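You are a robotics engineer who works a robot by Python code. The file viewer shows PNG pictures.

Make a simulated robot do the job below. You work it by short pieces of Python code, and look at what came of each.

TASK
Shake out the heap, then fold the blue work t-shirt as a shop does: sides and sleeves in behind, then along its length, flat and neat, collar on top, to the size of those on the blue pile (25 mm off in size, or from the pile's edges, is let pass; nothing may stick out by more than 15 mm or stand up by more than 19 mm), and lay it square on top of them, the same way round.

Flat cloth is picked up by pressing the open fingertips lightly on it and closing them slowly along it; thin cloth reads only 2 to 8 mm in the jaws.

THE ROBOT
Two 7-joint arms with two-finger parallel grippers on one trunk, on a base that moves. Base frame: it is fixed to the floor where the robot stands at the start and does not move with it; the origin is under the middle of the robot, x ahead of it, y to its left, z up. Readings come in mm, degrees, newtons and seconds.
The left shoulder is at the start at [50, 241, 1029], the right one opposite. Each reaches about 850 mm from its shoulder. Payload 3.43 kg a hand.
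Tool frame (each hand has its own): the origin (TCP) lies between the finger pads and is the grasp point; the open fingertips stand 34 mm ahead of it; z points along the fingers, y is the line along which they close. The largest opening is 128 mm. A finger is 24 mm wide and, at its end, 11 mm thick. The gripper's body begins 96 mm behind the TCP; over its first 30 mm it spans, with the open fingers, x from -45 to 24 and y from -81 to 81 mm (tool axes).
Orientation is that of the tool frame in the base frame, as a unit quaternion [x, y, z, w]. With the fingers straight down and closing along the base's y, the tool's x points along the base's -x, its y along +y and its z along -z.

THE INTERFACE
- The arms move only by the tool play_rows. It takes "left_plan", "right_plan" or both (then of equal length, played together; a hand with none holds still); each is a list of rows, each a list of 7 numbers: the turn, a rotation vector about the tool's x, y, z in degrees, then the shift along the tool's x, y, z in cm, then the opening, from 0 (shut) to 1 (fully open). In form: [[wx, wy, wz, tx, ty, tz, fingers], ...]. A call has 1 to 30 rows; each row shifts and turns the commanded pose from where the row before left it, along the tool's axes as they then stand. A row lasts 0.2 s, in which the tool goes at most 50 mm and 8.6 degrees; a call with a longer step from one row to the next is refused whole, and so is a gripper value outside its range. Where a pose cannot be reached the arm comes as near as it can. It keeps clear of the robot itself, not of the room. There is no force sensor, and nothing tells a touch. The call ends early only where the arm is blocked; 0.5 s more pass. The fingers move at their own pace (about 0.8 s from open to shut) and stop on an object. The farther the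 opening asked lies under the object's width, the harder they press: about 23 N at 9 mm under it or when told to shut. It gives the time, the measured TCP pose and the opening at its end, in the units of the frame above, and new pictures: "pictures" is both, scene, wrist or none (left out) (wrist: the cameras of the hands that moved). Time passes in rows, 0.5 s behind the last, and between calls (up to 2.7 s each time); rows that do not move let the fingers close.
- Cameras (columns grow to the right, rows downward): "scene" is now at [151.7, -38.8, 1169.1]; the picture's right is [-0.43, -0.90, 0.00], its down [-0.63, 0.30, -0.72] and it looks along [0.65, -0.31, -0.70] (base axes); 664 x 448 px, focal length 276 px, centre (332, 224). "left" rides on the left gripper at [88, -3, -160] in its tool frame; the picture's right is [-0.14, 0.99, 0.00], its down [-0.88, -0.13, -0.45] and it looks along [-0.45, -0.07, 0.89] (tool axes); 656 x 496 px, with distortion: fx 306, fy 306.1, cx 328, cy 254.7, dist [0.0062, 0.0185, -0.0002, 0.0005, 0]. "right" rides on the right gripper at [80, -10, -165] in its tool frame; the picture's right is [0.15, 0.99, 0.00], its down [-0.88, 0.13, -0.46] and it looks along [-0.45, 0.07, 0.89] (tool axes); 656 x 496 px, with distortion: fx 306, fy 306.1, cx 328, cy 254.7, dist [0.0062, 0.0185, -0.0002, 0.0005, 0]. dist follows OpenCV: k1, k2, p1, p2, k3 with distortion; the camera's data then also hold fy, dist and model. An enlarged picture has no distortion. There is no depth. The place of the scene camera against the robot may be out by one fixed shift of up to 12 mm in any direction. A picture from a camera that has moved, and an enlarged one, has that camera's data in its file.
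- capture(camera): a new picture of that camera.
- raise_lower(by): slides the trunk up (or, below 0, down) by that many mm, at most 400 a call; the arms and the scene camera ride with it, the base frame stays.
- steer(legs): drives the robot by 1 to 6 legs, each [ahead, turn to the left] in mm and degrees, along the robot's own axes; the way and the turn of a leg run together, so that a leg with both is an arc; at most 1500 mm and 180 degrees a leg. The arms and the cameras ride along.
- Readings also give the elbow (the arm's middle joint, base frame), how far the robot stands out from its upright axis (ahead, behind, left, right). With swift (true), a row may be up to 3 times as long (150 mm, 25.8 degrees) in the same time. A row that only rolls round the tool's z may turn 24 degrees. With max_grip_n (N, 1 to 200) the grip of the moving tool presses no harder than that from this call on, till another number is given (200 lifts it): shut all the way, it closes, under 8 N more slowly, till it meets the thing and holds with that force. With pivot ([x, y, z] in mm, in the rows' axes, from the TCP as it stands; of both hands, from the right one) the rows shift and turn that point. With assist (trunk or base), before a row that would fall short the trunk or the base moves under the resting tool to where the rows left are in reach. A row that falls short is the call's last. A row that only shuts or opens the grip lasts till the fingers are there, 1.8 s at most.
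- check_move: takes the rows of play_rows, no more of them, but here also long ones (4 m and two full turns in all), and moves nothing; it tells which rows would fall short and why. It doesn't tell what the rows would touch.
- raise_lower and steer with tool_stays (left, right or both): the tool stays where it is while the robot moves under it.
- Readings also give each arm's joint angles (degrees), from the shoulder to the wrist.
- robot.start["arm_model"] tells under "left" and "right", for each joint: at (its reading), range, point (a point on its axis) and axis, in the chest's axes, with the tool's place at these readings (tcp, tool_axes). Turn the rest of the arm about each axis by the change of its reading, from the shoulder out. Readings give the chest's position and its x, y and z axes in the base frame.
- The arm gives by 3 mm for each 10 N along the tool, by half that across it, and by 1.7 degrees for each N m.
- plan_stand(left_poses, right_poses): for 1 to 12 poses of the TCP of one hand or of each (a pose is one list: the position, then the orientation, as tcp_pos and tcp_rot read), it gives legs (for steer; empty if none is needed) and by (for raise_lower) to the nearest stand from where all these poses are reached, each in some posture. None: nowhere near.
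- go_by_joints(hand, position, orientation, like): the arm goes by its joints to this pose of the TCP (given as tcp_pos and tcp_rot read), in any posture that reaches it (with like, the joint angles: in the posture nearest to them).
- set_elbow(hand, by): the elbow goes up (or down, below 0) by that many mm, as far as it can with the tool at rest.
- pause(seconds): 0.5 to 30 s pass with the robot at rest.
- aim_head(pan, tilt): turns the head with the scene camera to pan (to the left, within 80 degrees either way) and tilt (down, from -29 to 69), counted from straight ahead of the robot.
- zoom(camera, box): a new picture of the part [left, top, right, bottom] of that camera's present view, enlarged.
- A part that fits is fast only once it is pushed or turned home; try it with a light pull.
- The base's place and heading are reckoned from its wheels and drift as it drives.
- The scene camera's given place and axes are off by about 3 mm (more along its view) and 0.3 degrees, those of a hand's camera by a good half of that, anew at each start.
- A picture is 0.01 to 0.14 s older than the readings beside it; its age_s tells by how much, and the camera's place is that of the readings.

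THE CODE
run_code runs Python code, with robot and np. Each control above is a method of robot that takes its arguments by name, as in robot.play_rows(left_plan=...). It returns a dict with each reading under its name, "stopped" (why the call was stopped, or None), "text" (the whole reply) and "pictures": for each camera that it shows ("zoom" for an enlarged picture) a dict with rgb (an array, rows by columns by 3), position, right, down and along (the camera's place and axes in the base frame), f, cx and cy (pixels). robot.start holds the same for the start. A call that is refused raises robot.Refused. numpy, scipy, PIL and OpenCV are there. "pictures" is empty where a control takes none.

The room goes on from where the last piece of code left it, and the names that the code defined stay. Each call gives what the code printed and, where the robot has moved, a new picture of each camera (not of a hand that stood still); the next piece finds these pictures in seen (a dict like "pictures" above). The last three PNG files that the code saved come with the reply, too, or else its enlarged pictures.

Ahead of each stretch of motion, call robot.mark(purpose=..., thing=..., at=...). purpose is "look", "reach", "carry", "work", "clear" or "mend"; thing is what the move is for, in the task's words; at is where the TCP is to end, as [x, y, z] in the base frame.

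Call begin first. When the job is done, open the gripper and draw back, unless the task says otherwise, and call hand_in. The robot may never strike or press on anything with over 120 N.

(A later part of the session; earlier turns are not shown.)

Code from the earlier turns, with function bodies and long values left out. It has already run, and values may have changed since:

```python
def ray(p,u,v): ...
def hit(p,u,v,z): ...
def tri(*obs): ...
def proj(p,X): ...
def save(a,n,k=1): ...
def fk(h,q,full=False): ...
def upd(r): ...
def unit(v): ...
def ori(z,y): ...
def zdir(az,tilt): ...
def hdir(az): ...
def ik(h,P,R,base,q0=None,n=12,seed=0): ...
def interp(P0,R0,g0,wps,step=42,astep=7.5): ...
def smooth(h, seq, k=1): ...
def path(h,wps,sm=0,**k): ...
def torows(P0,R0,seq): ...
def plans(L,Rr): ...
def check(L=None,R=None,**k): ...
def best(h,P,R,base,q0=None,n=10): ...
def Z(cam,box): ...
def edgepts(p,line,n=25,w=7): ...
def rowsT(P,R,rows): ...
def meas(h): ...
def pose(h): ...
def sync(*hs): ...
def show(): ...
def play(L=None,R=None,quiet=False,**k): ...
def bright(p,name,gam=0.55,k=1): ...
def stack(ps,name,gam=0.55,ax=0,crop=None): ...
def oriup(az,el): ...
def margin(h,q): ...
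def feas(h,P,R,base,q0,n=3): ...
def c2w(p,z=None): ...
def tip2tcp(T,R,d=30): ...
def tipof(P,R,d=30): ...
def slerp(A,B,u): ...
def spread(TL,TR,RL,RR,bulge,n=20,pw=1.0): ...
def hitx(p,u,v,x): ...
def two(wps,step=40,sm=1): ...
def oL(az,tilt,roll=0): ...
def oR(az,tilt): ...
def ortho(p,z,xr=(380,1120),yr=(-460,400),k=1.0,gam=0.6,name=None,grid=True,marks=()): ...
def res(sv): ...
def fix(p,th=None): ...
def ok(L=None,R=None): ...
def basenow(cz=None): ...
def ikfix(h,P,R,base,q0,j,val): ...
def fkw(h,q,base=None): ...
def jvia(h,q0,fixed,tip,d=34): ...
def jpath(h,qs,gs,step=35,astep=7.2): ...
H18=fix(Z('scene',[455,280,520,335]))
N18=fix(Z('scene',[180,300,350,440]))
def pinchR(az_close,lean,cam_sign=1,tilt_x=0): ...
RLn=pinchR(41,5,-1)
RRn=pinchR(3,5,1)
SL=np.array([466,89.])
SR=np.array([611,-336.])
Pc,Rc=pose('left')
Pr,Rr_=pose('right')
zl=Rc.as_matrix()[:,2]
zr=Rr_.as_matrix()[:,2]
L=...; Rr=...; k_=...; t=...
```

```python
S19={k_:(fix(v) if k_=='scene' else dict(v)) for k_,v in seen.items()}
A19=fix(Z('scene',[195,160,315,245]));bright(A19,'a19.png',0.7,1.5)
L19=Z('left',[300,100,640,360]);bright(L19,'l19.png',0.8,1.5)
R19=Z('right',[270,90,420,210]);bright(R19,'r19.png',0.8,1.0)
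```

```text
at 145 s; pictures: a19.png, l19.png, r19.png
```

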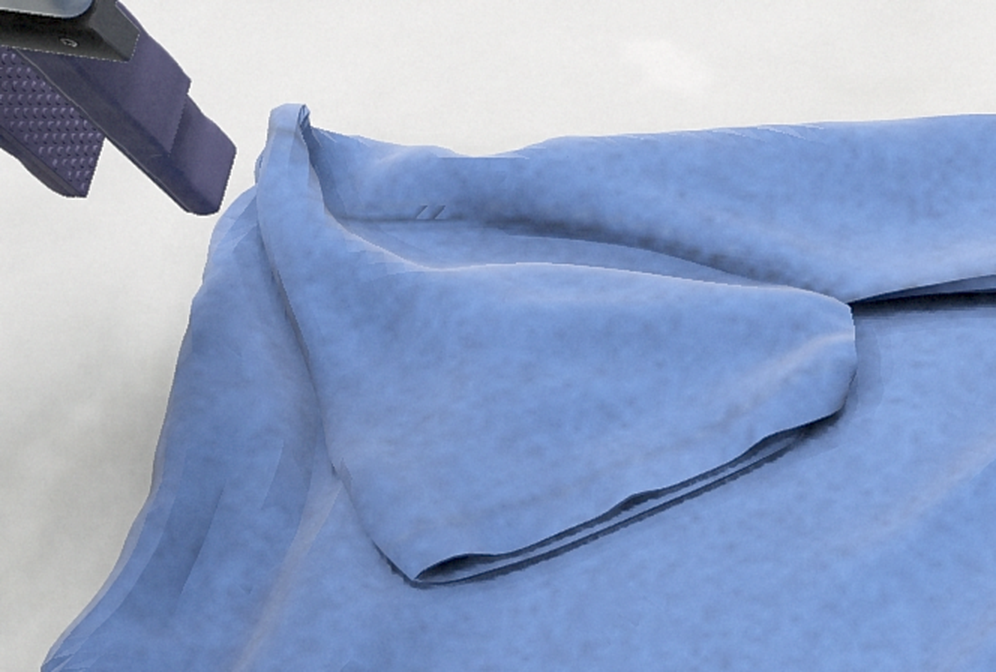

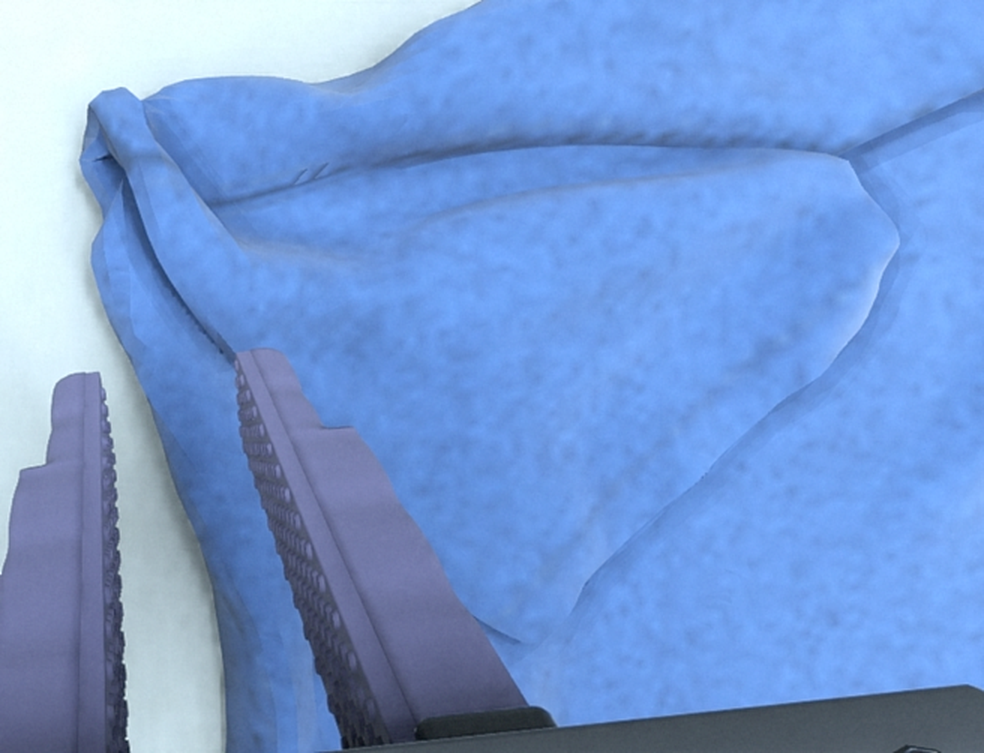

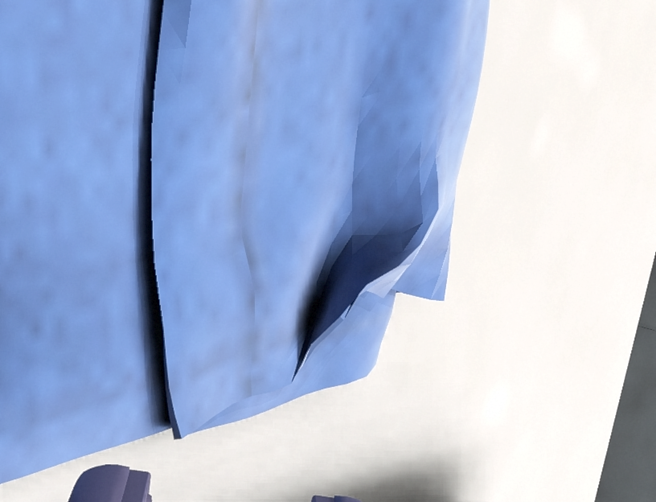

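```python
k=1.5
for n_,a,b in[('tab',(290,105),(115,90)),('tab base',(312,126),(143,99)),('armpit',(850,303),(848,158)),('sleeve low',(842,410),(900,245)),('sleeve tip',(414,582),(520,640)),('marks',(428,212),(312,174)),('seam',(335,472),(232,360)),('neck',(215,232),(93,250))]:
    print(n_,tri((A19,a[0]/k,a[1]/k),(L19,b[0]/k,b[1]/k)))
H19=fix(Z('scene',[410,160,470,205]));bright(H19,'h19.png',0.7,1)
```

```text
tab (array([936.7, 253.1, 837.7]), [4.1, 4.1])
tab base (array([933.4, 246.2, 831.3]), [4.5, 4.5])
armpit (array([858.9,  56.4, 818. ]), [1.5, 1.5])
sleeve low (array([825.3,  51.7, 811.7]), [9.7, 9.7])
sleeve tip (array([744.9, 179.4, 816.1]), [2.2, 2.2])
marks (array([900.3, 203.1, 820.9]), [3.1, 3.1])
seam (array([850.2, 240.6, 743.3]), [8.4, 8.4])
neck (array([898.7, 275.1, 813.8]), [6.1, 6.1])
at 145 s; pictures: h19.png
```

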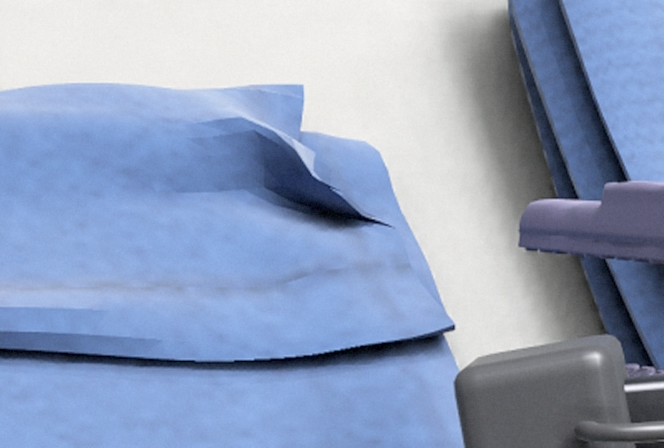

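```python
for n_,a,b in[('pt',(303,85),(444,300)),('start',(388,224),(294,380)),('corner',(453,328),(178,438)),('inner',(301,131),(396,293)),('fold',(370,143),(370,378)),('flange',(312,155),(372,290)),('flange2',(250,118),(432,200))]:
    print(n_,tri((H19,*a),(R19,*b)))
print(S19['right']['position'],S19['left']['position'],S19['scene']['position'])
B19=Z('right',[60,0,420,270]);bright(B19,'b19.png',0.8,1.3)
```

```text
pt (array([ 979.2, -335.2,  813.4]), [1.5, 1.5])
start (array([ 930. , -350.9,  804.4]), [1.2, 1.2])
corner (array([ 874.4, -350. ,  818.8]), [1.1, 1.1])
inner (array([ 965.5, -333.2,  807.4]), [1.7, 1.7])
fold (array([ 976.2, -360.9,  794.2]), [0.8, 0.8])
flange (array([ 945.8, -328.9,  814.9]), [2.6, 2.6])
flange2 (array([ 939.3, -304. ,  833.6]), [3.3, 3.3])
[ 680.5 -251.9 1004.6] [ 861.4  257.2 1097.5] [ 354.9  -27.9 1350.3]
at 145 s; pictures: b19.png
```

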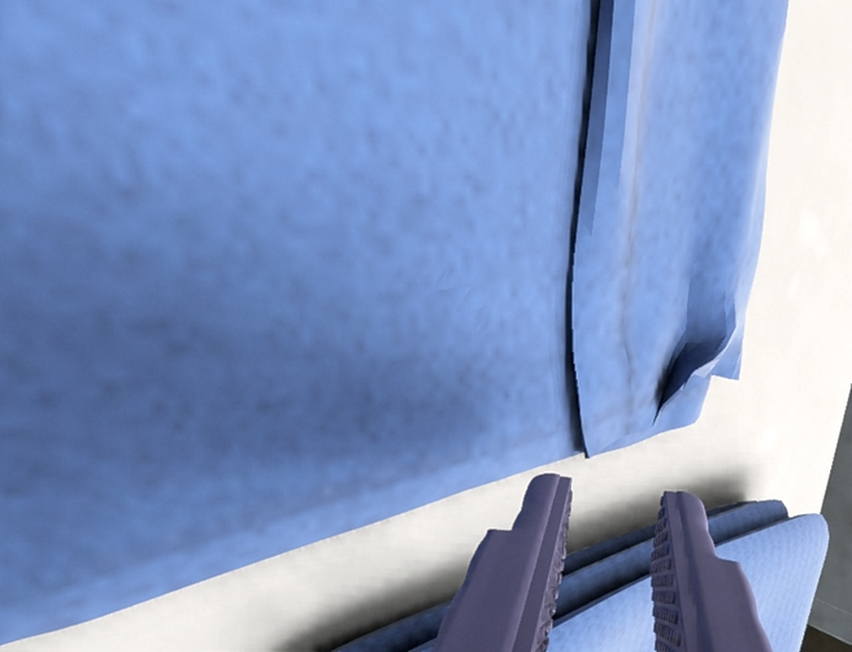

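```python
RLf=pinchR(28,0,-1);FS=np.array([768,168.])
L=path('left',[dict(p=tip2tcp([*FS,862],RLf,34),R=RLf,g=50/128,n=9)])
Rr=path('right',[dict(p=tip2tcp([*SR,850],RRn,34),R=RRn,g=52/128,n=8),dict(p=tip2tcp([*SR,812],RRn,34),n=2),dict(p=tip2tcp([*SR,800],RRn,34),n=2)])
k_,t=ok(L,Rr);print(t)
if k_:
    robot.mark(purpose='reach',thing='far sleeve end and near hem corner of the blue work t-shirt',at=Rr[-1][0].tolist())
    r=play(L,Rr)
    print('right tip',tipof(*meas('right'),34))
    R20=Z('right',[200,120,460,320]);bright(R20,'r20.png',0.8,1.0)
    L20=Z('left',[200,120,460,330]);bright(L20,'l20.png',0.8,1.2)
```

```text
every row is in reach
left rows 12 err [0.  0.3 0.2] deg 0.0
right rows 12 err [-0.2  0.3  3. ] deg 0.3
left [768.  168.3 896.2] z [0.0, -0.0, -1.0] y [-0.88, -0.47, 0.0] w 50.0 q [93.8, 25.4, -115.8, 67.4, -76.9, 69.2, -23.2] elb [536.0, 330.0, 1234.0]
right [ 607.8 -335.9  836.9] z [0.08, 0.01, -1.0] y [1.0, 0.05, 0.08] w 51.5 q [92.1, 61.0, -122.4, 110.9, -105.1, 58.1, -38.3] elb [414.0, -532.0, 1219.0]
t 147.8 base [194.1, -31.6, -0.3] chest [198.1, -28.0, 1224.1] head [0.0, 52.0]
right tip [ 610.6 -335.7  803. ]
at 148 s; pictures: scene, right, left, r20.png, l20.png
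```

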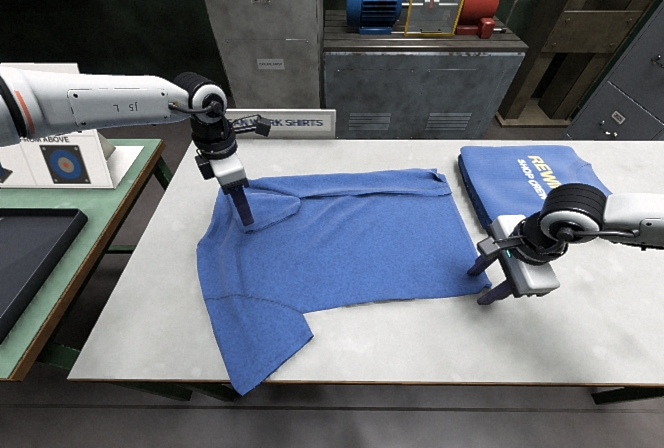

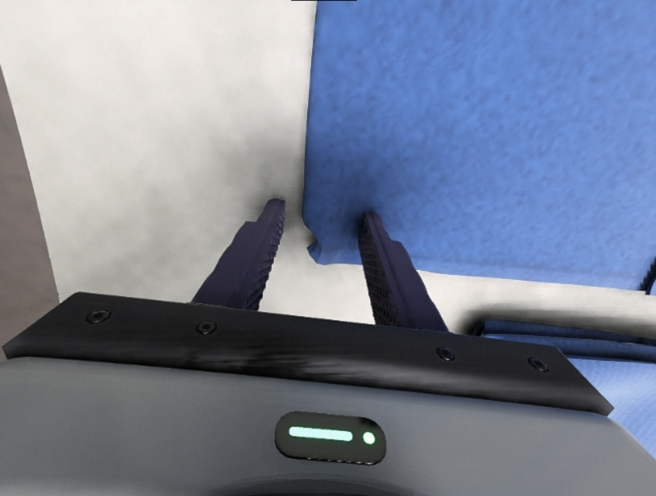

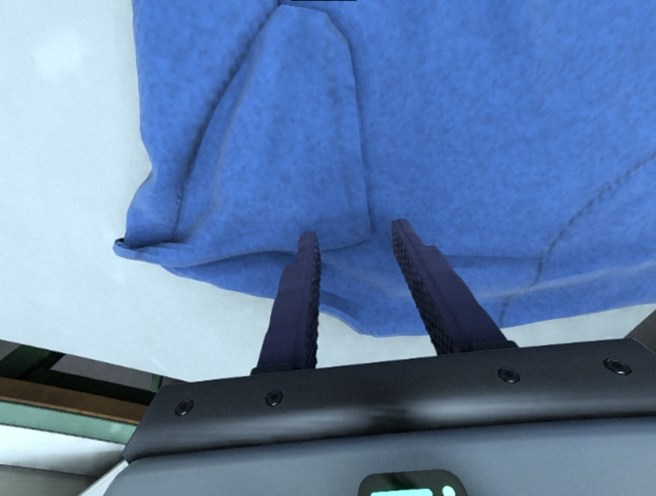

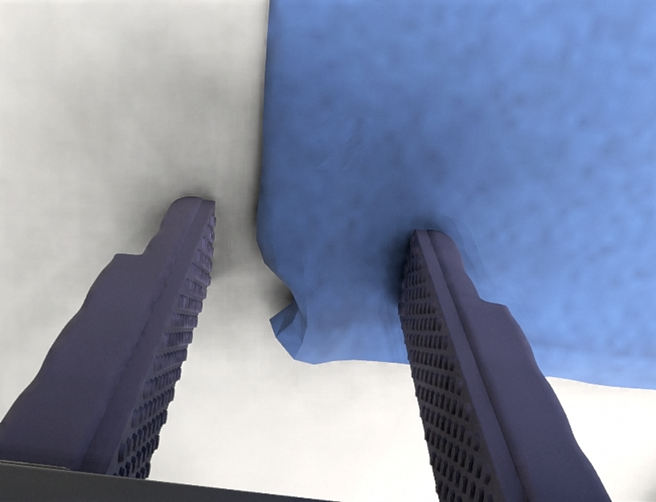

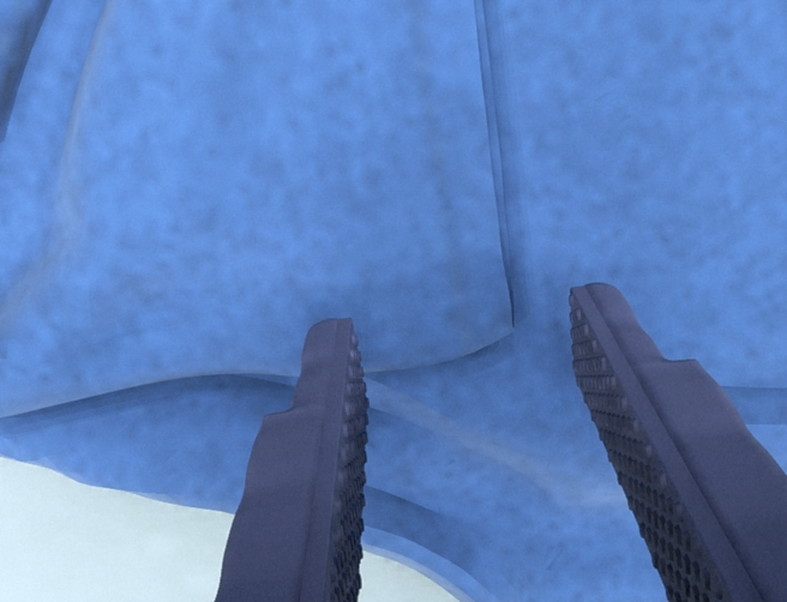

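```python
TZ=800.5
X,e=tri((L20,513/1.2,327/1.2),(A19,414/1.5,582/1.5));print(X,e,hit(L20,513/1.2,327/1.2,812),hit(L20,480/1.2,10/1.2,812))
tipS=hit(L20,513/1.2,327/1.2,813);ax_=hdir(28);FS=(tipS+21*ax_+17*hdir(-62))[:2];print(FS)
L=path('left',[dict(p=tip2tcp([*FS,825],RLf,34),n=2),dict(p=tip2tcp([*FS,809.5],RLf,34),n=2),dict(p=tip2tcp([*FS,809.3],RLf,34),n=1),dict(p=tip2tcp([*(FS+8*ax_[:2]),809.3],RLf,34),g=0,n=7),dict(p=tip2tcp([*(FS+8*ax_[:2]),810],RLf,34),n=2)])
Rr=path('right',[dict(p=tip2tcp([*SR,801],RRn,34),n=1),dict(p=tip2tcp([SR[0]+10,SR[1],800.5],RRn,34),g=0,n=8),dict(p=tip2tcp([SR[0]+10,SR[1],802],RRn,34),n=2),dict(p=tip2tcp([SR[0]+10,SR[1],812],RRn,34),n=3)])
robot.mark(purpose='reach',thing='far sleeve end and near hem corner of the blue work t-shirt',at=L[-1][0].tolist())
r=play(L,Rr)
R21=Z('right',[200,120,460,320]);bright(R21,'r21.png',0.7,1.0)
L21=Z('left',[200,120,460,330]);bright(L21,'l21.png',0.7,1.0)
```

```text
[744.7 179.2 813.9] [2.7, 2.7] [744.6 177.  812. ] [787.9  98.9 812. ]
[771.4 171.5]
left rows 14 err [-0.  -0.2 -0.4] deg 0.2
right rows 14 err [-0.  -0.1 -0.7] deg 0.2
left [778.4 175.1 843.6] z [-0.0, -0.0, -1.0] y [-0.88, -0.47, 0.0] w 3.7 q [86.9, 22.6, -115.7, 59.0, -77.8, 65.6, -27.6] elb [541.0, 315.0, 1200.0]
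right [ 618.  -336.3  845.2] z [0.09, 0.0, -1.0] y [0.99, 0.05, 0.09] w 2.7 q [92.8, 60.5, -121.3, 110.0, -103.8, 59.2, -39.4] elb [416.0, -531.0, 1222.0]
t 151.1 base [194.1, -31.6, -0.3] chest [198.5, -28.2, 1224.0] head [0.0, 52.0]
at 151 s; pictures: scene, right, left, r21.png, l21.png
```

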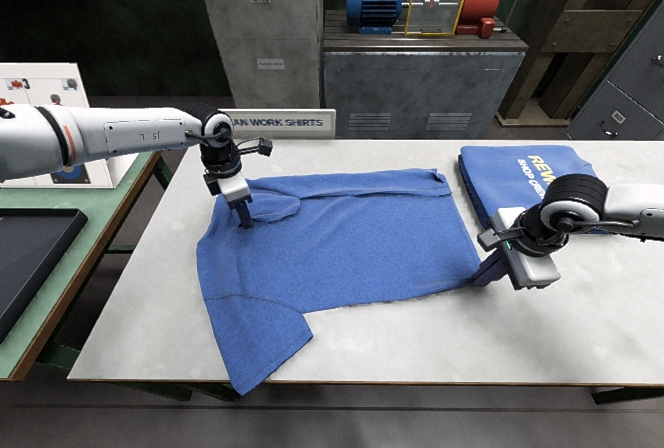

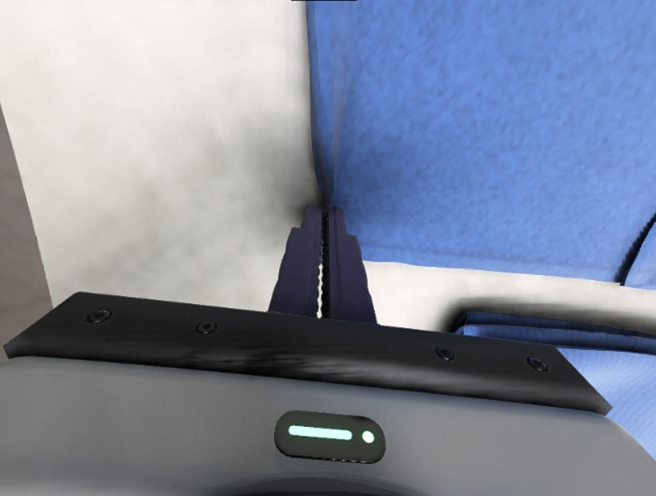

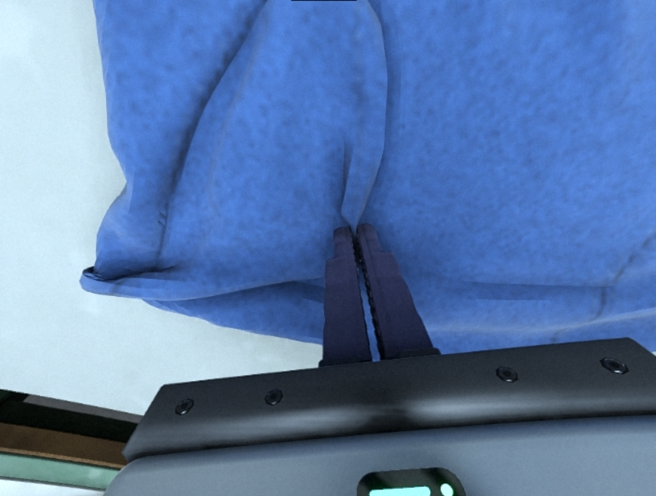

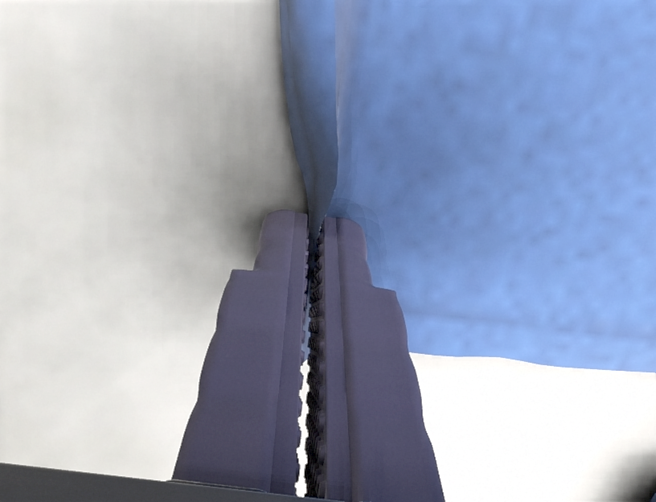

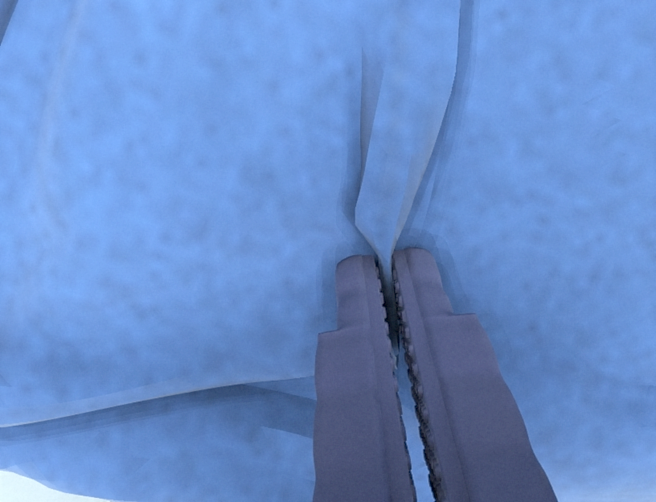

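```python
L=path('left',[dict(p=tip2tcp([778,170,860],RLf,34),step=25),dict(p=tip2tcp([778,165,905],RLf,34),step=25),dict(p=tip2tcp([756,155,860],RLf,34),step=25),dict(p=tip2tcp([747,149,820],RLf,34),step=20)],sm=1)
robot.mark(purpose='work',thing='draw the far sleeve of the blue work t-shirt flat',at=L[-1][0].tolist())
r=play(L)
A22=fix(Z('scene',[185,150,335,260]));bright(A22,'a22.png',0.7,1.3)
Z22=fix(Z('scene',[70,110,594,448]));ortho(Z22,807,name='o22.png');
```

```text
left rows 11 err [-0.7 -0.3 -0.4] deg 0.1
left [746.3 148.7 853.6] z [-0.0, -0.0, -1.0] y [-0.88, -0.47, 0.0] w 3.7 q [90.3, 24.4, -117.7, 71.0, -79.9, 64.1, -17.8] elb [538.0, 325.0, 1217.0]
right [ 618.  -336.2  845. ] z [0.09, 0.0, -1.0] y [0.99, 0.05, 0.09] w 2.7 q [92.6, 60.5, -121.4, 109.9, -103.9, 59.1, -39.4] elb [416.0, -531.0, 1222.0]
t 153.7 base [194.1, -31.6, -0.3] chest [198.5, -28.2, 1225.0] head [0.0, 52.0]
at 154 s; pictures: scene, left, a22.png, o22.png
```

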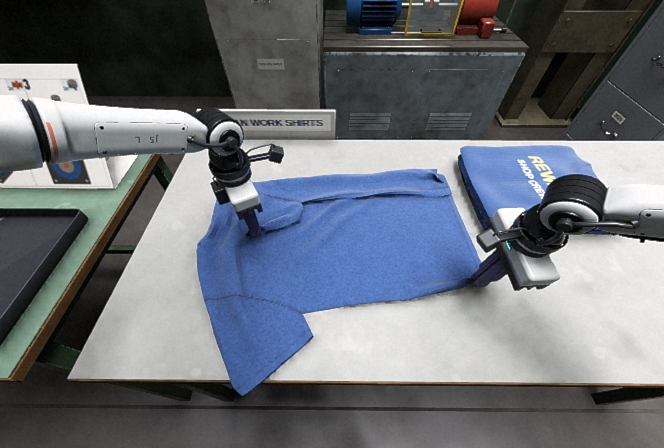

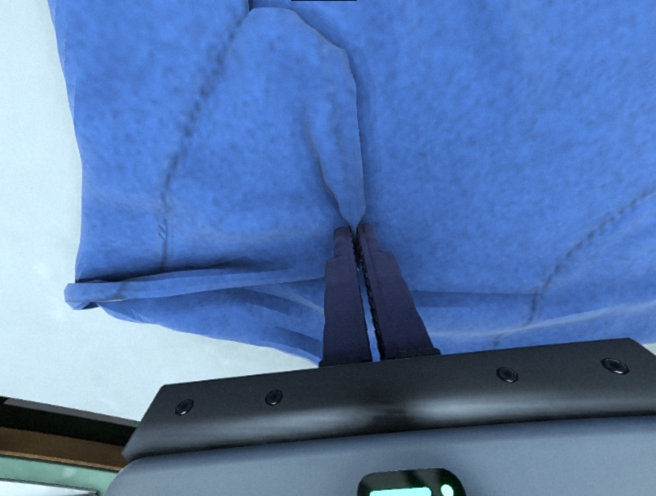

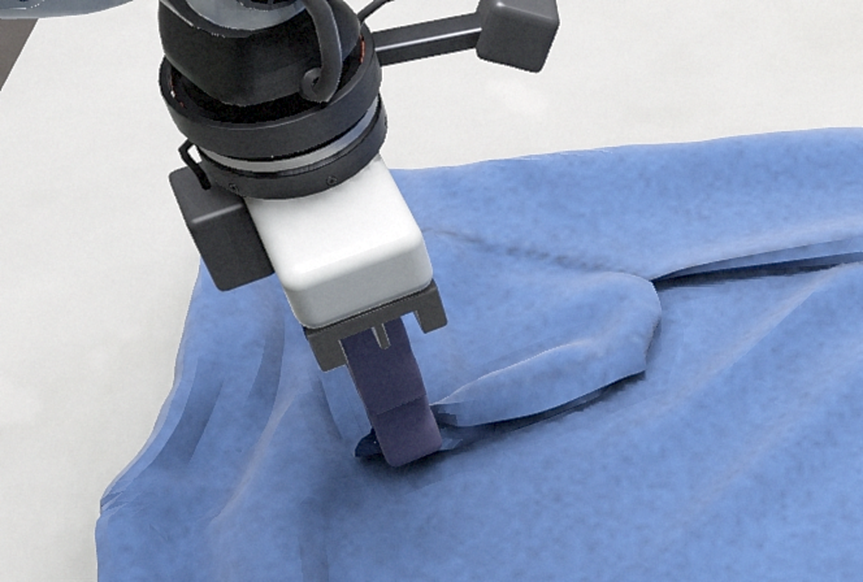

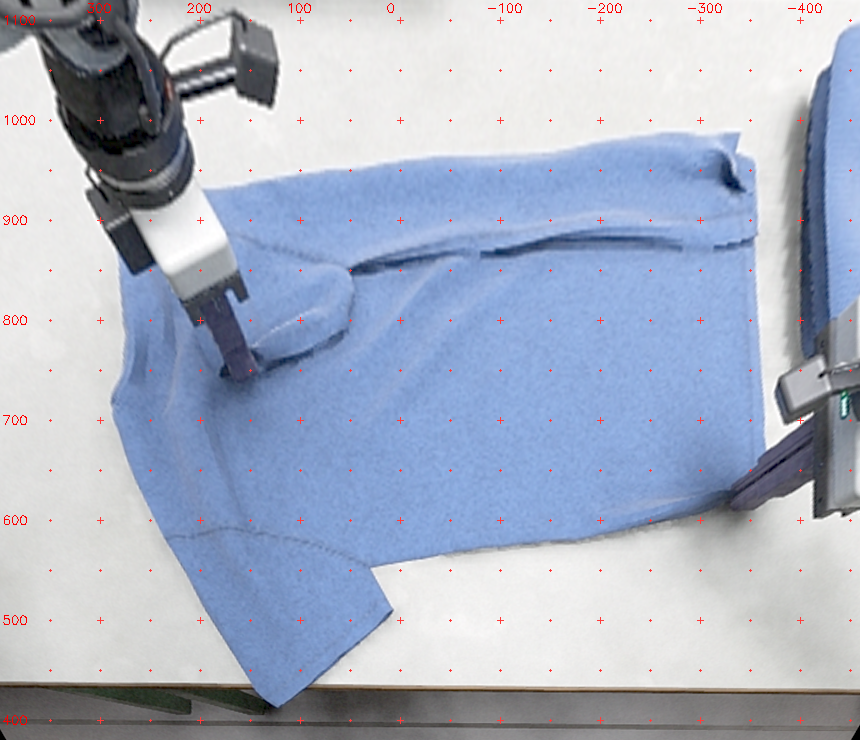

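```python
L22=Z('left',[40,230,220,350]);bright(L22,'l22.png',0.7,1.0)
Rs=oL(-12,27,5)
P_,R_=pose('left')
L=path('left',[dict(p=P_+[-2,0,-3],g=22/128,n=1),dict(p=P_+[-4,-1,-3],n=2),dict(p=P_+[-10,-4,45],n=2),dict(p=tip2tcp([895,215,870],Rs,34),R=Rs,g=0,n=7)],sm=1)
k_,t=ok(L+interp(*L[-1],[dict(p=tip2tcp([920,285,812],Rs,34))]));print(t)
if k_:
    robot.mark(purpose='reach',thing='turned-up far shoulder corner of the blue work t-shirt',at=tip2tcp([915,230,830],Rs,34).tolist())
    r=play(L)
    A23=fix(Z('scene',[195,160,315,245]));bright(A23,'a23.png',0.7,1.3)
    L23=Z('left',[200,130,460,330]);bright(L23,'l23.png',0.7,1.3)
```

```text
every row is in reach
left rows 12 err [-0.8  0.1 -1.2] deg 0.2
left [879.1 218.3 899.1] z [0.44, -0.1, -0.89] y [-0.28, -0.96, -0.04] w 0.0 q [91.9, 31.6, -117.5, 63.9, -87.5, 41.8, 19.1] elb [522.0, 360.0, 1222.0]
right [ 617.9 -336.2  845. ] z [0.09, 0.0, -1.0] y [0.99, 0.05, 0.09] w 2.7 q [93.0, 60.6, -121.2, 110.1, -103.6, 59.5, -39.5] elb [415.0, -531.0, 1220.0]
t 156.8 base [194.1, -31.6, -0.3] chest [198.5, -28.1, 1222.1] head [0.0, 52.0]
at 157 s; pictures: scene, left, l22.png, a23.png, l23.png
```

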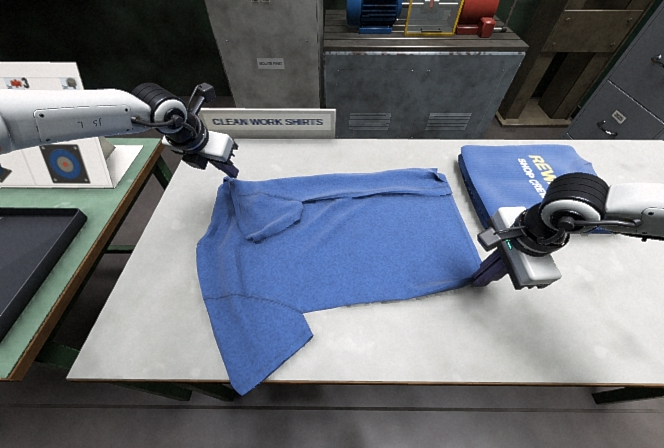

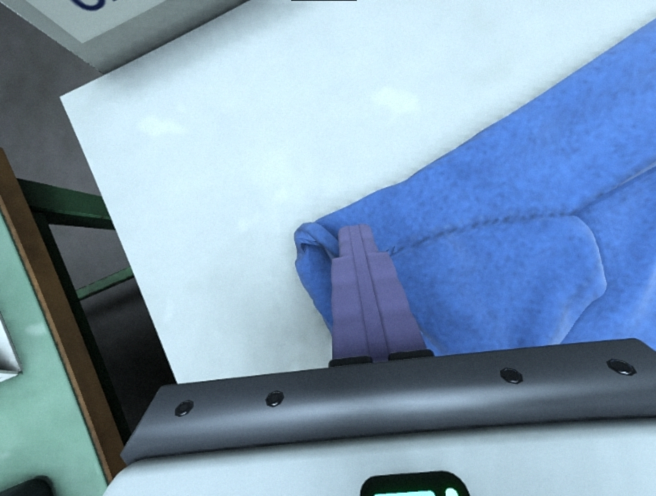

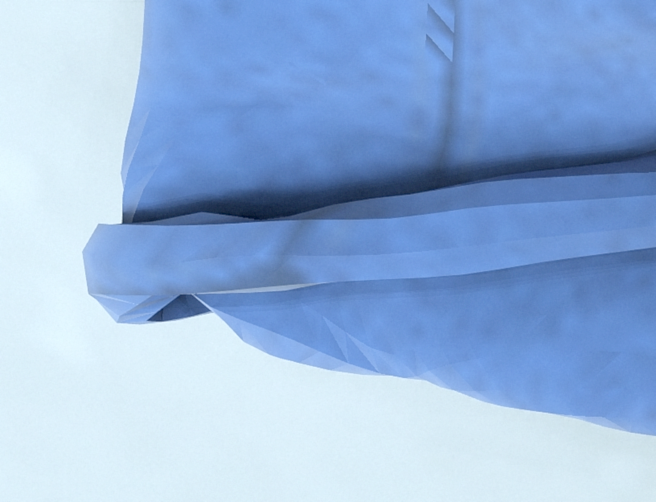

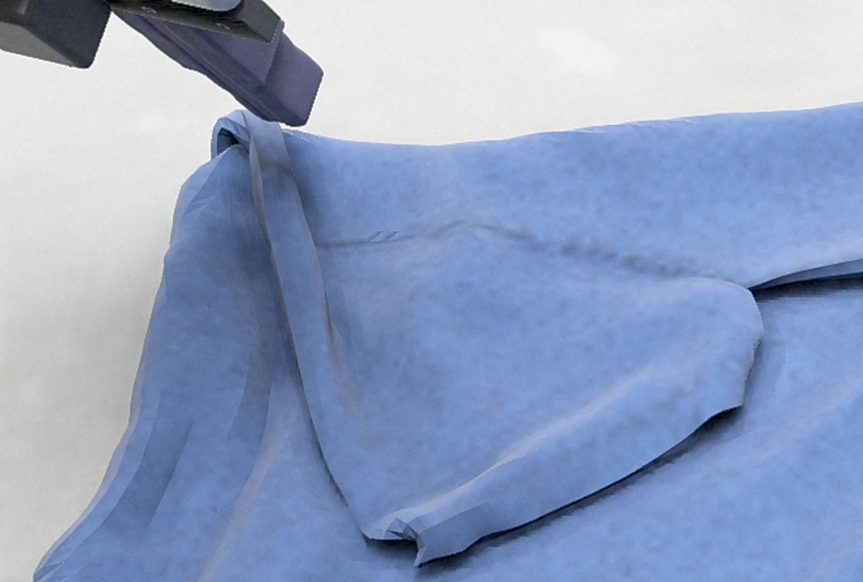

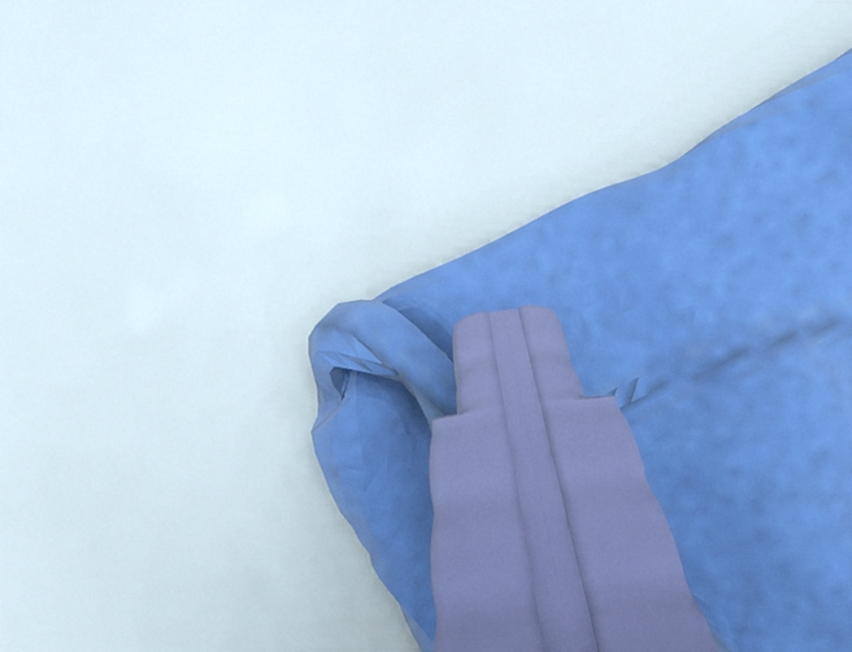

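```python
k=1.3
print(tri((A23,240/k,112/k),(L23,345/k,303/k)),tri((A23,236/k,146/k),(L23,348/k,370/k)),tri((A23,385/k,237/k),(L23,625/k,392/k)),tri((A23,212/k,160/k),(L23,313/k,432/k)))
L=path('left',[dict(p=tip2tcp([911,217,830],Rs,34),n=2),dict(p=tip2tcp([913,224,817],Rs,34),n=2),dict(p=tip2tcp([915,256,815],Rs,34),n=3),dict(p=tip2tcp([916,280,814],Rs,34),n=3),dict(p=tip2tcp([905,285,862],Rs,34),n=3)],sm=0)
k_,t=ok(L);print(t)
if k_:
    robot.mark(purpose='work',thing='smooth the far shoulder corner of the blue work t-shirt',at=L[-1][0].tolist())
    r=play(L)
    A24=fix(Z('scene',[195,160,315,245]));bright(A24,'a24.png',0.7,1.3)
    L24=Z('left',[260,130,560,360]);bright(L24,'l24.png',0.7,1.3)
```

```text
(array([922.1, 251.8, 836.1]), [5.8, 5.8]) (array([908.6, 255.8, 829.1]), [2.4, 2.4]) (array([874.2, 193.3, 814.1]), [3.3, 3.3]) (array([899. , 266.7, 829.9]), [1.5, 1.5])
every row is in reach
left rows 13 err [ 0.4  0.1 -1.3] deg 0.1
left [890.3 288.3 891. ] z [0.44, -0.09, -0.89] y [-0.28, -0.96, -0.04] w 0.0 q [87.9, 35.5, -113.5, 55.3, -80.5, 42.0, 3.0] elb [511.0, 378.0, 1205.0]
right [ 618.  -336.2  844.9] z [0.09, 0.0, -1.0] y [0.99, 0.05, 0.09] w 2.7 q [92.9, 60.6, -121.3, 110.0, -103.7, 59.3, -39.5] elb [416.0, -531.0, 1221.0]
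t 159.8 base [194.1, -31.6, -0.3] chest [198.6, -28.2, 1223.0] head [0.0, 52.0]
at 160 s; pictures: scene, left, a24.png, l24.png
```

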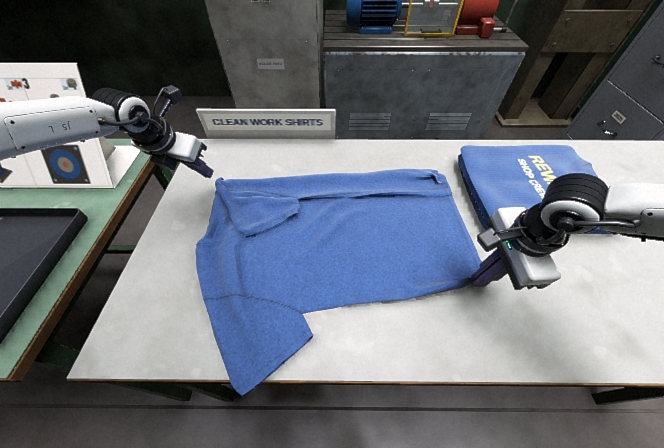

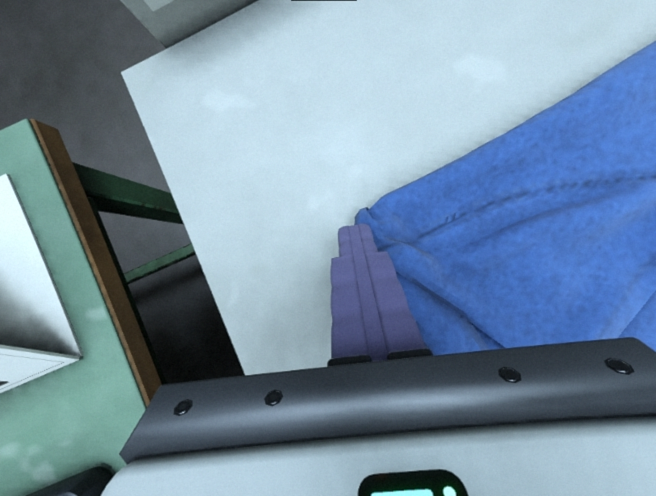

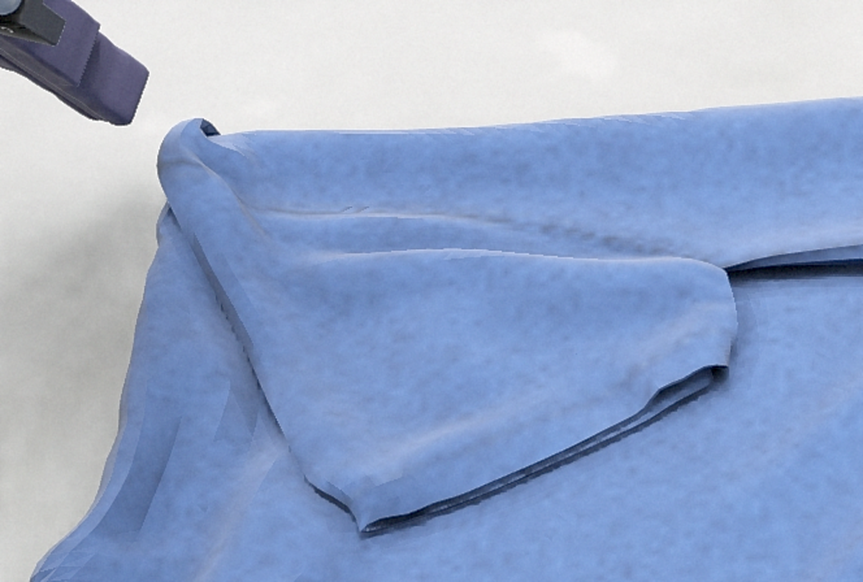

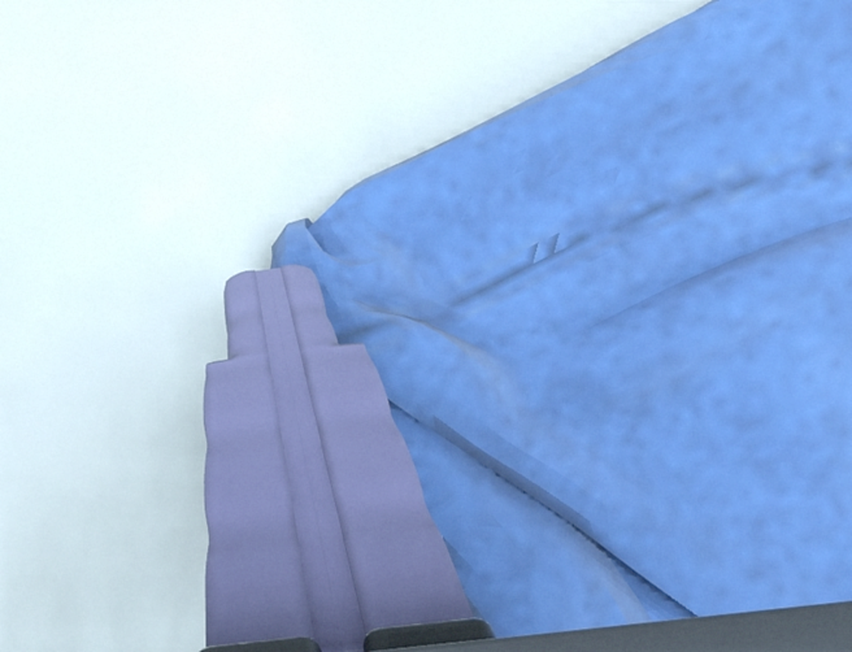

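```python
print(tri((A24,200/k,121/k),(L24,297/k,221/k)),tri((A24,220/k,134/k),(L24,312/k,222/k)),tri((A24,356/k,210/k),(L24,547/k,246/k)))
Z24=fix(Z('scene',[150,140,510,405]));ortho(Z24,808,name='o24.png',k=1.2,xr=(400,1020),yr=(-420,340))
H24=fix(Z('scene',[410,160,470,205]));bright(H24,'h24.png',0.7,1)
L24b=Z('left',[335,185,415,265]);bright(L24b,'l24b.png',0.8,1)
```

```text
(array([924.4, 272.2, 830.9]), [4.1, 4.1]) (array([923.8, 267.1, 823.9]), [3.1, 3.1]) (array([890.6, 208.2, 814.5]), [3.3, 3.3])
at 160 s; pictures: o24.png, h24.png, l24b.png
```

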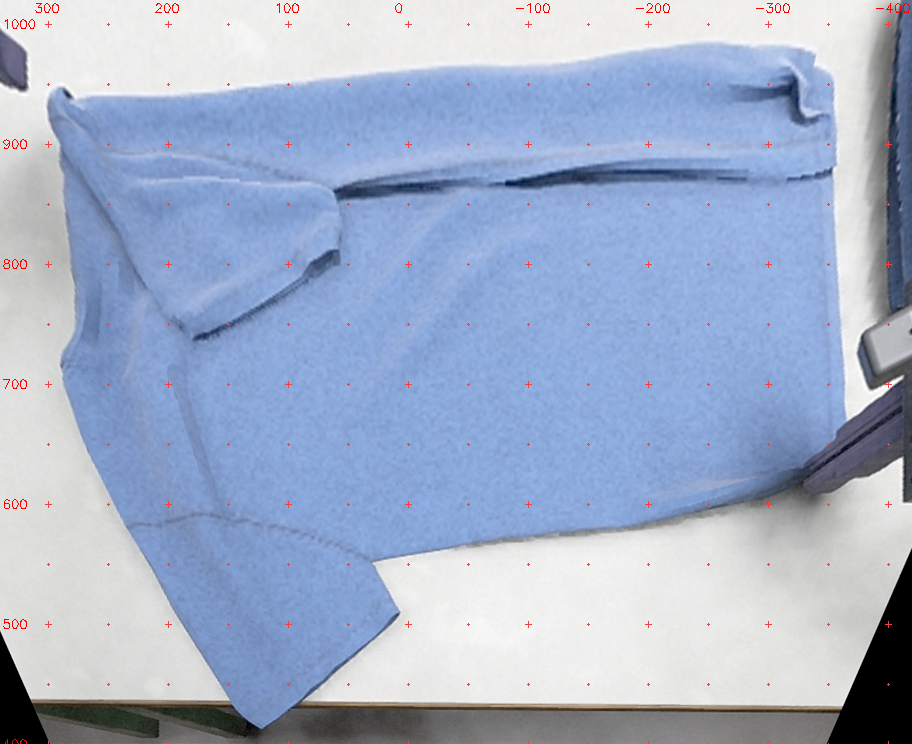

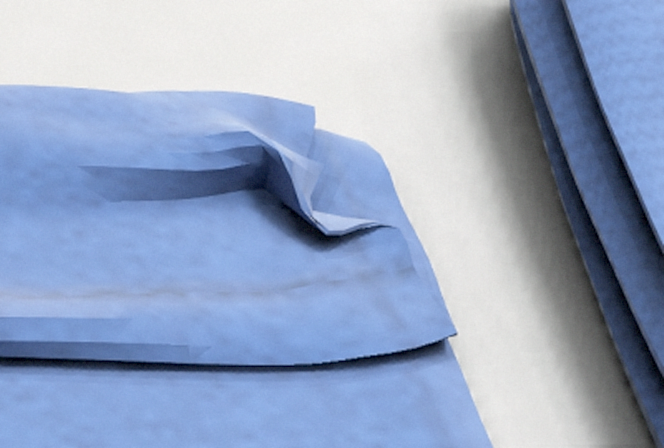

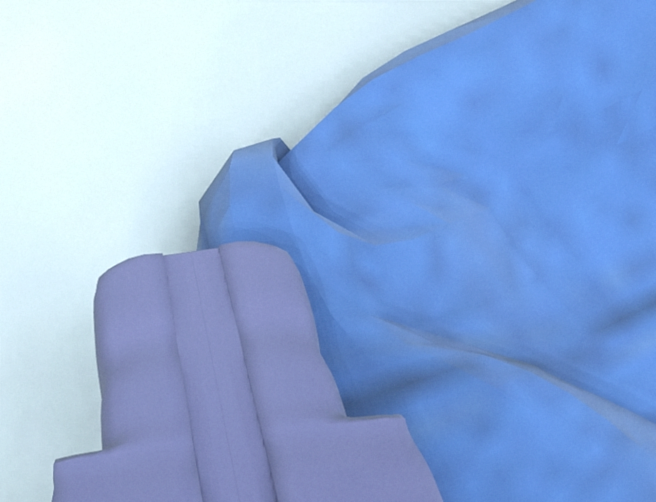

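```python
RLn=pinchR(41,4,-1);SL=np.array([466,90.]);c41=hdir(41)[:2]
L=path('left',[dict(p=tip2tcp([700,190,885],slerp(Rs,RLn,0.5),34),R=slerp(Rs,RLn,0.5),g=0.3),dict(p=tip2tcp([*SL,845],RLn,34),R=RLn,g=52/128)],sm=1)
L+=interp(*L[-1],[dict(p=tip2tcp([*SL,812],RLn,34),n=2),dict(p=tip2tcp([*SL,800.8],RLn,34),n=2)])
k_,t=ok(L);print(t)
if k_:
    robot.mark(purpose='reach',thing='near sleeve end of the blue work t-shirt',at=L[-1][0].tolist())
    r=play(L)
    L25=Z('left',[200,120,460,330]);bright(L25,'l25.png',0.7,1.0)
```

```text
every row is in reach
left rows 17 err [-0.9 -1.2  1.6] deg 0.6
left [463.3  87.2 836.3] z [0.05, 0.04, -1.0] y [-0.75, -0.65, -0.06] w 52.0 q [92.1, 24.1, -127.8, 131.4, -116.7, 64.9, 64.8] elb [538.0, 325.0, 1221.0]
right [ 617.8 -336.3  845. ] z [0.09, 0.0, -1.0] y [0.99, 0.05, 0.09] w 2.7 q [92.9, 60.6, -121.3, 110.0, -103.7, 59.3, -39.5] elb [416.0, -531.0, 1221.0]
t 163.6 base [194.0, -31.6, -0.3] chest [198.2, -28.3, 1222.8] head [0.0, 52.0]
at 164 s; pictures: scene, left, l25.png
```

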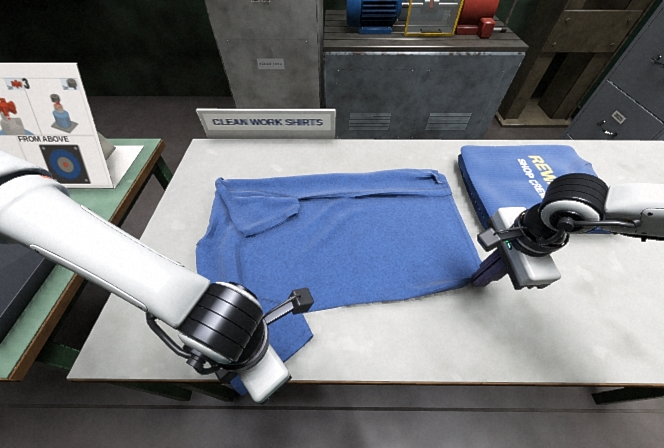

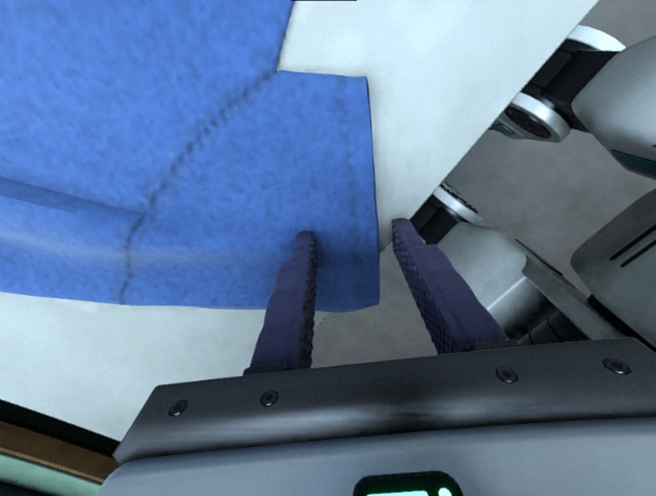

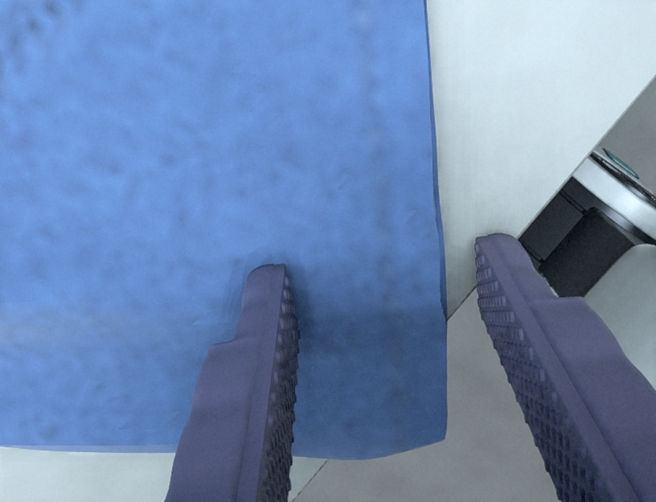

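```python
L=path('left',[dict(p=tip2tcp([*(SL+12*c41),801.3],RLn,34),g=0,n=8),dict(p=tip2tcp([*(SL+12*c41),802.5],RLn,34),n=2),dict(p=tip2tcp([*(SL+12*c41+[10,0]),822],RLn,34),n=2)])
r=play(L)
L25=Z('left',[200,120,460,330]);bright(L25,'l25.png',0.7,1.0)
```

```text
left rows 12 err [-0.8 -0.1  0.1] deg 0.3
left [482.5  96.2 856. ] z [0.05, 0.04, -1.0] y [-0.75, -0.66, -0.07] w 3.6 q [96.7, 26.6, -127.5, 131.5, -112.2, 63.9, 60.3] elb [532.0, 337.0, 1245.0]
right [ 617.9 -336.2  845. ] z [0.09, 0.0, -1.0] y [0.99, 0.05, 0.09] w 2.7 q [92.8, 60.5, -121.3, 110.0, -103.8, 59.2, -39.5] elb [416.0, -531.0, 1221.0]
t 166.5 base [194.1, -31.6, -0.3] chest [198.4, -28.2, 1223.6] head [0.0, 52.0]
at 166 s; pictures: scene, left, l25.png
```

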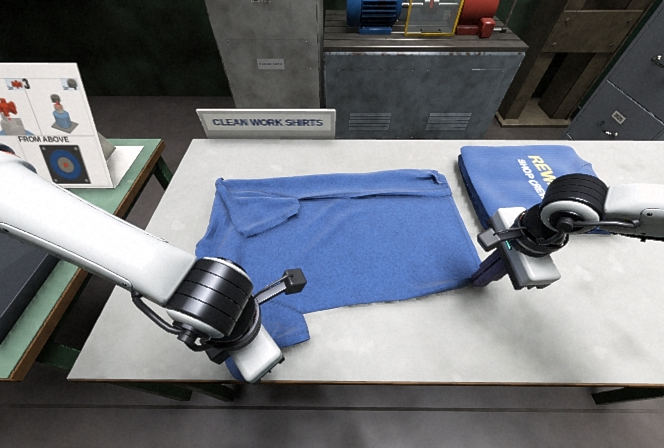

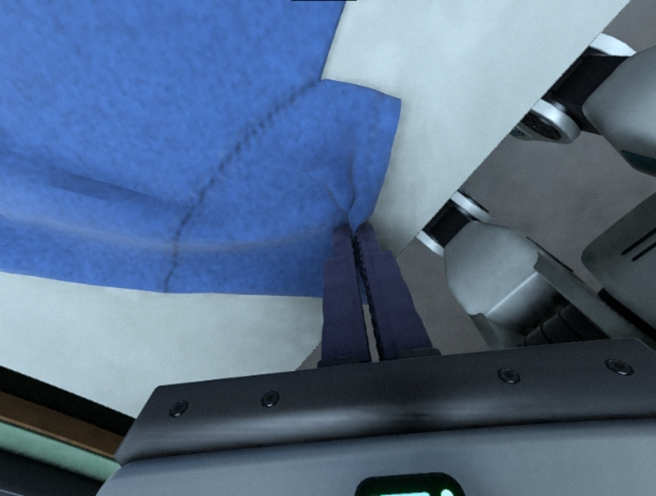

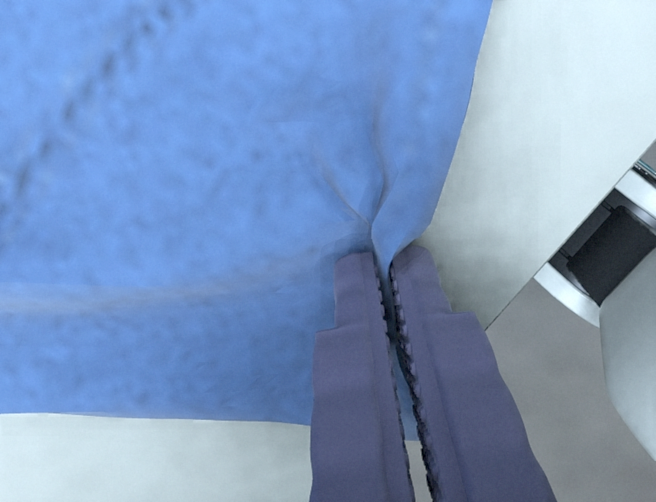

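```python
RLe=pinchR(-33,9,-1,-9);RRe=pinchR(4,-22,1)
def tipw(T,R,n,**k): return dict(p=tip2tcp(T,R,34),R=R,n=n,**k)
L=path('left',[tipw([565,106,905],slerp(RLn,RLe,0.22),4),tipw([665,115,940],slerp(RLn,RLe,0.5),4),tipw([770,125,892],slerp(RLn,RLe,0.8),4),tipw([838,131,828],RLe,4)],sm=2)
Rr=path('right',[tipw([628,-335,825],RRn,4),tipw([665,-333,855],slerp(RRn,RRe,0.3),4),tipw([708,-331,845],slerp(RRn,RRe,0.7),4),tipw([735,-329,819],RRe,4)],sm=2)
k_,t=ok(L,Rr);print(t)
if k_:
    robot.mark(purpose='work',thing='fold the near side and sleeve of the blue work t-shirt in behind',at=L[-1][0].tolist())
    r=play(L,Rr)
    Z26=fix(Z('scene',[150,140,510,405]));ortho(Z26,808,name='o26.png',k=1.2,xr=(400,1020),yr=(-420,340));bright(Z26,'z26.png',0.7,1.4)
```

```text
every row is in reach
left rows 16 err [-0.6 -1.1 -0.4] deg 0.3
right rows 16 err [-0.1  0.1 -0.8] deg 0.2
left [830.1 128.3 860.8] z [0.22, 0.05, -0.97] y [-0.83, 0.54, -0.16] w 3.6 q [88.2, 15.5, -116.6, 57.3, -87.9, 58.8, -77.4] elb [552.0, 278.0, 1206.0]
right [ 747.6 -328.   849.7] z [-0.37, -0.02, -0.93] y [0.92, 0.06, -0.38] w 2.7 q [77.9, 11.7, -111.7, 14.9, -70.0, 94.4, -91.7] elb [547.0, -314.0, 1152.0]
t 170.2 base [194.0, -31.6, -0.3] chest [198.4, -28.3, 1224.3] head [0.0, 52.0]
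at 170 s; pictures: scene, right, left, o26.png, z26.png
```

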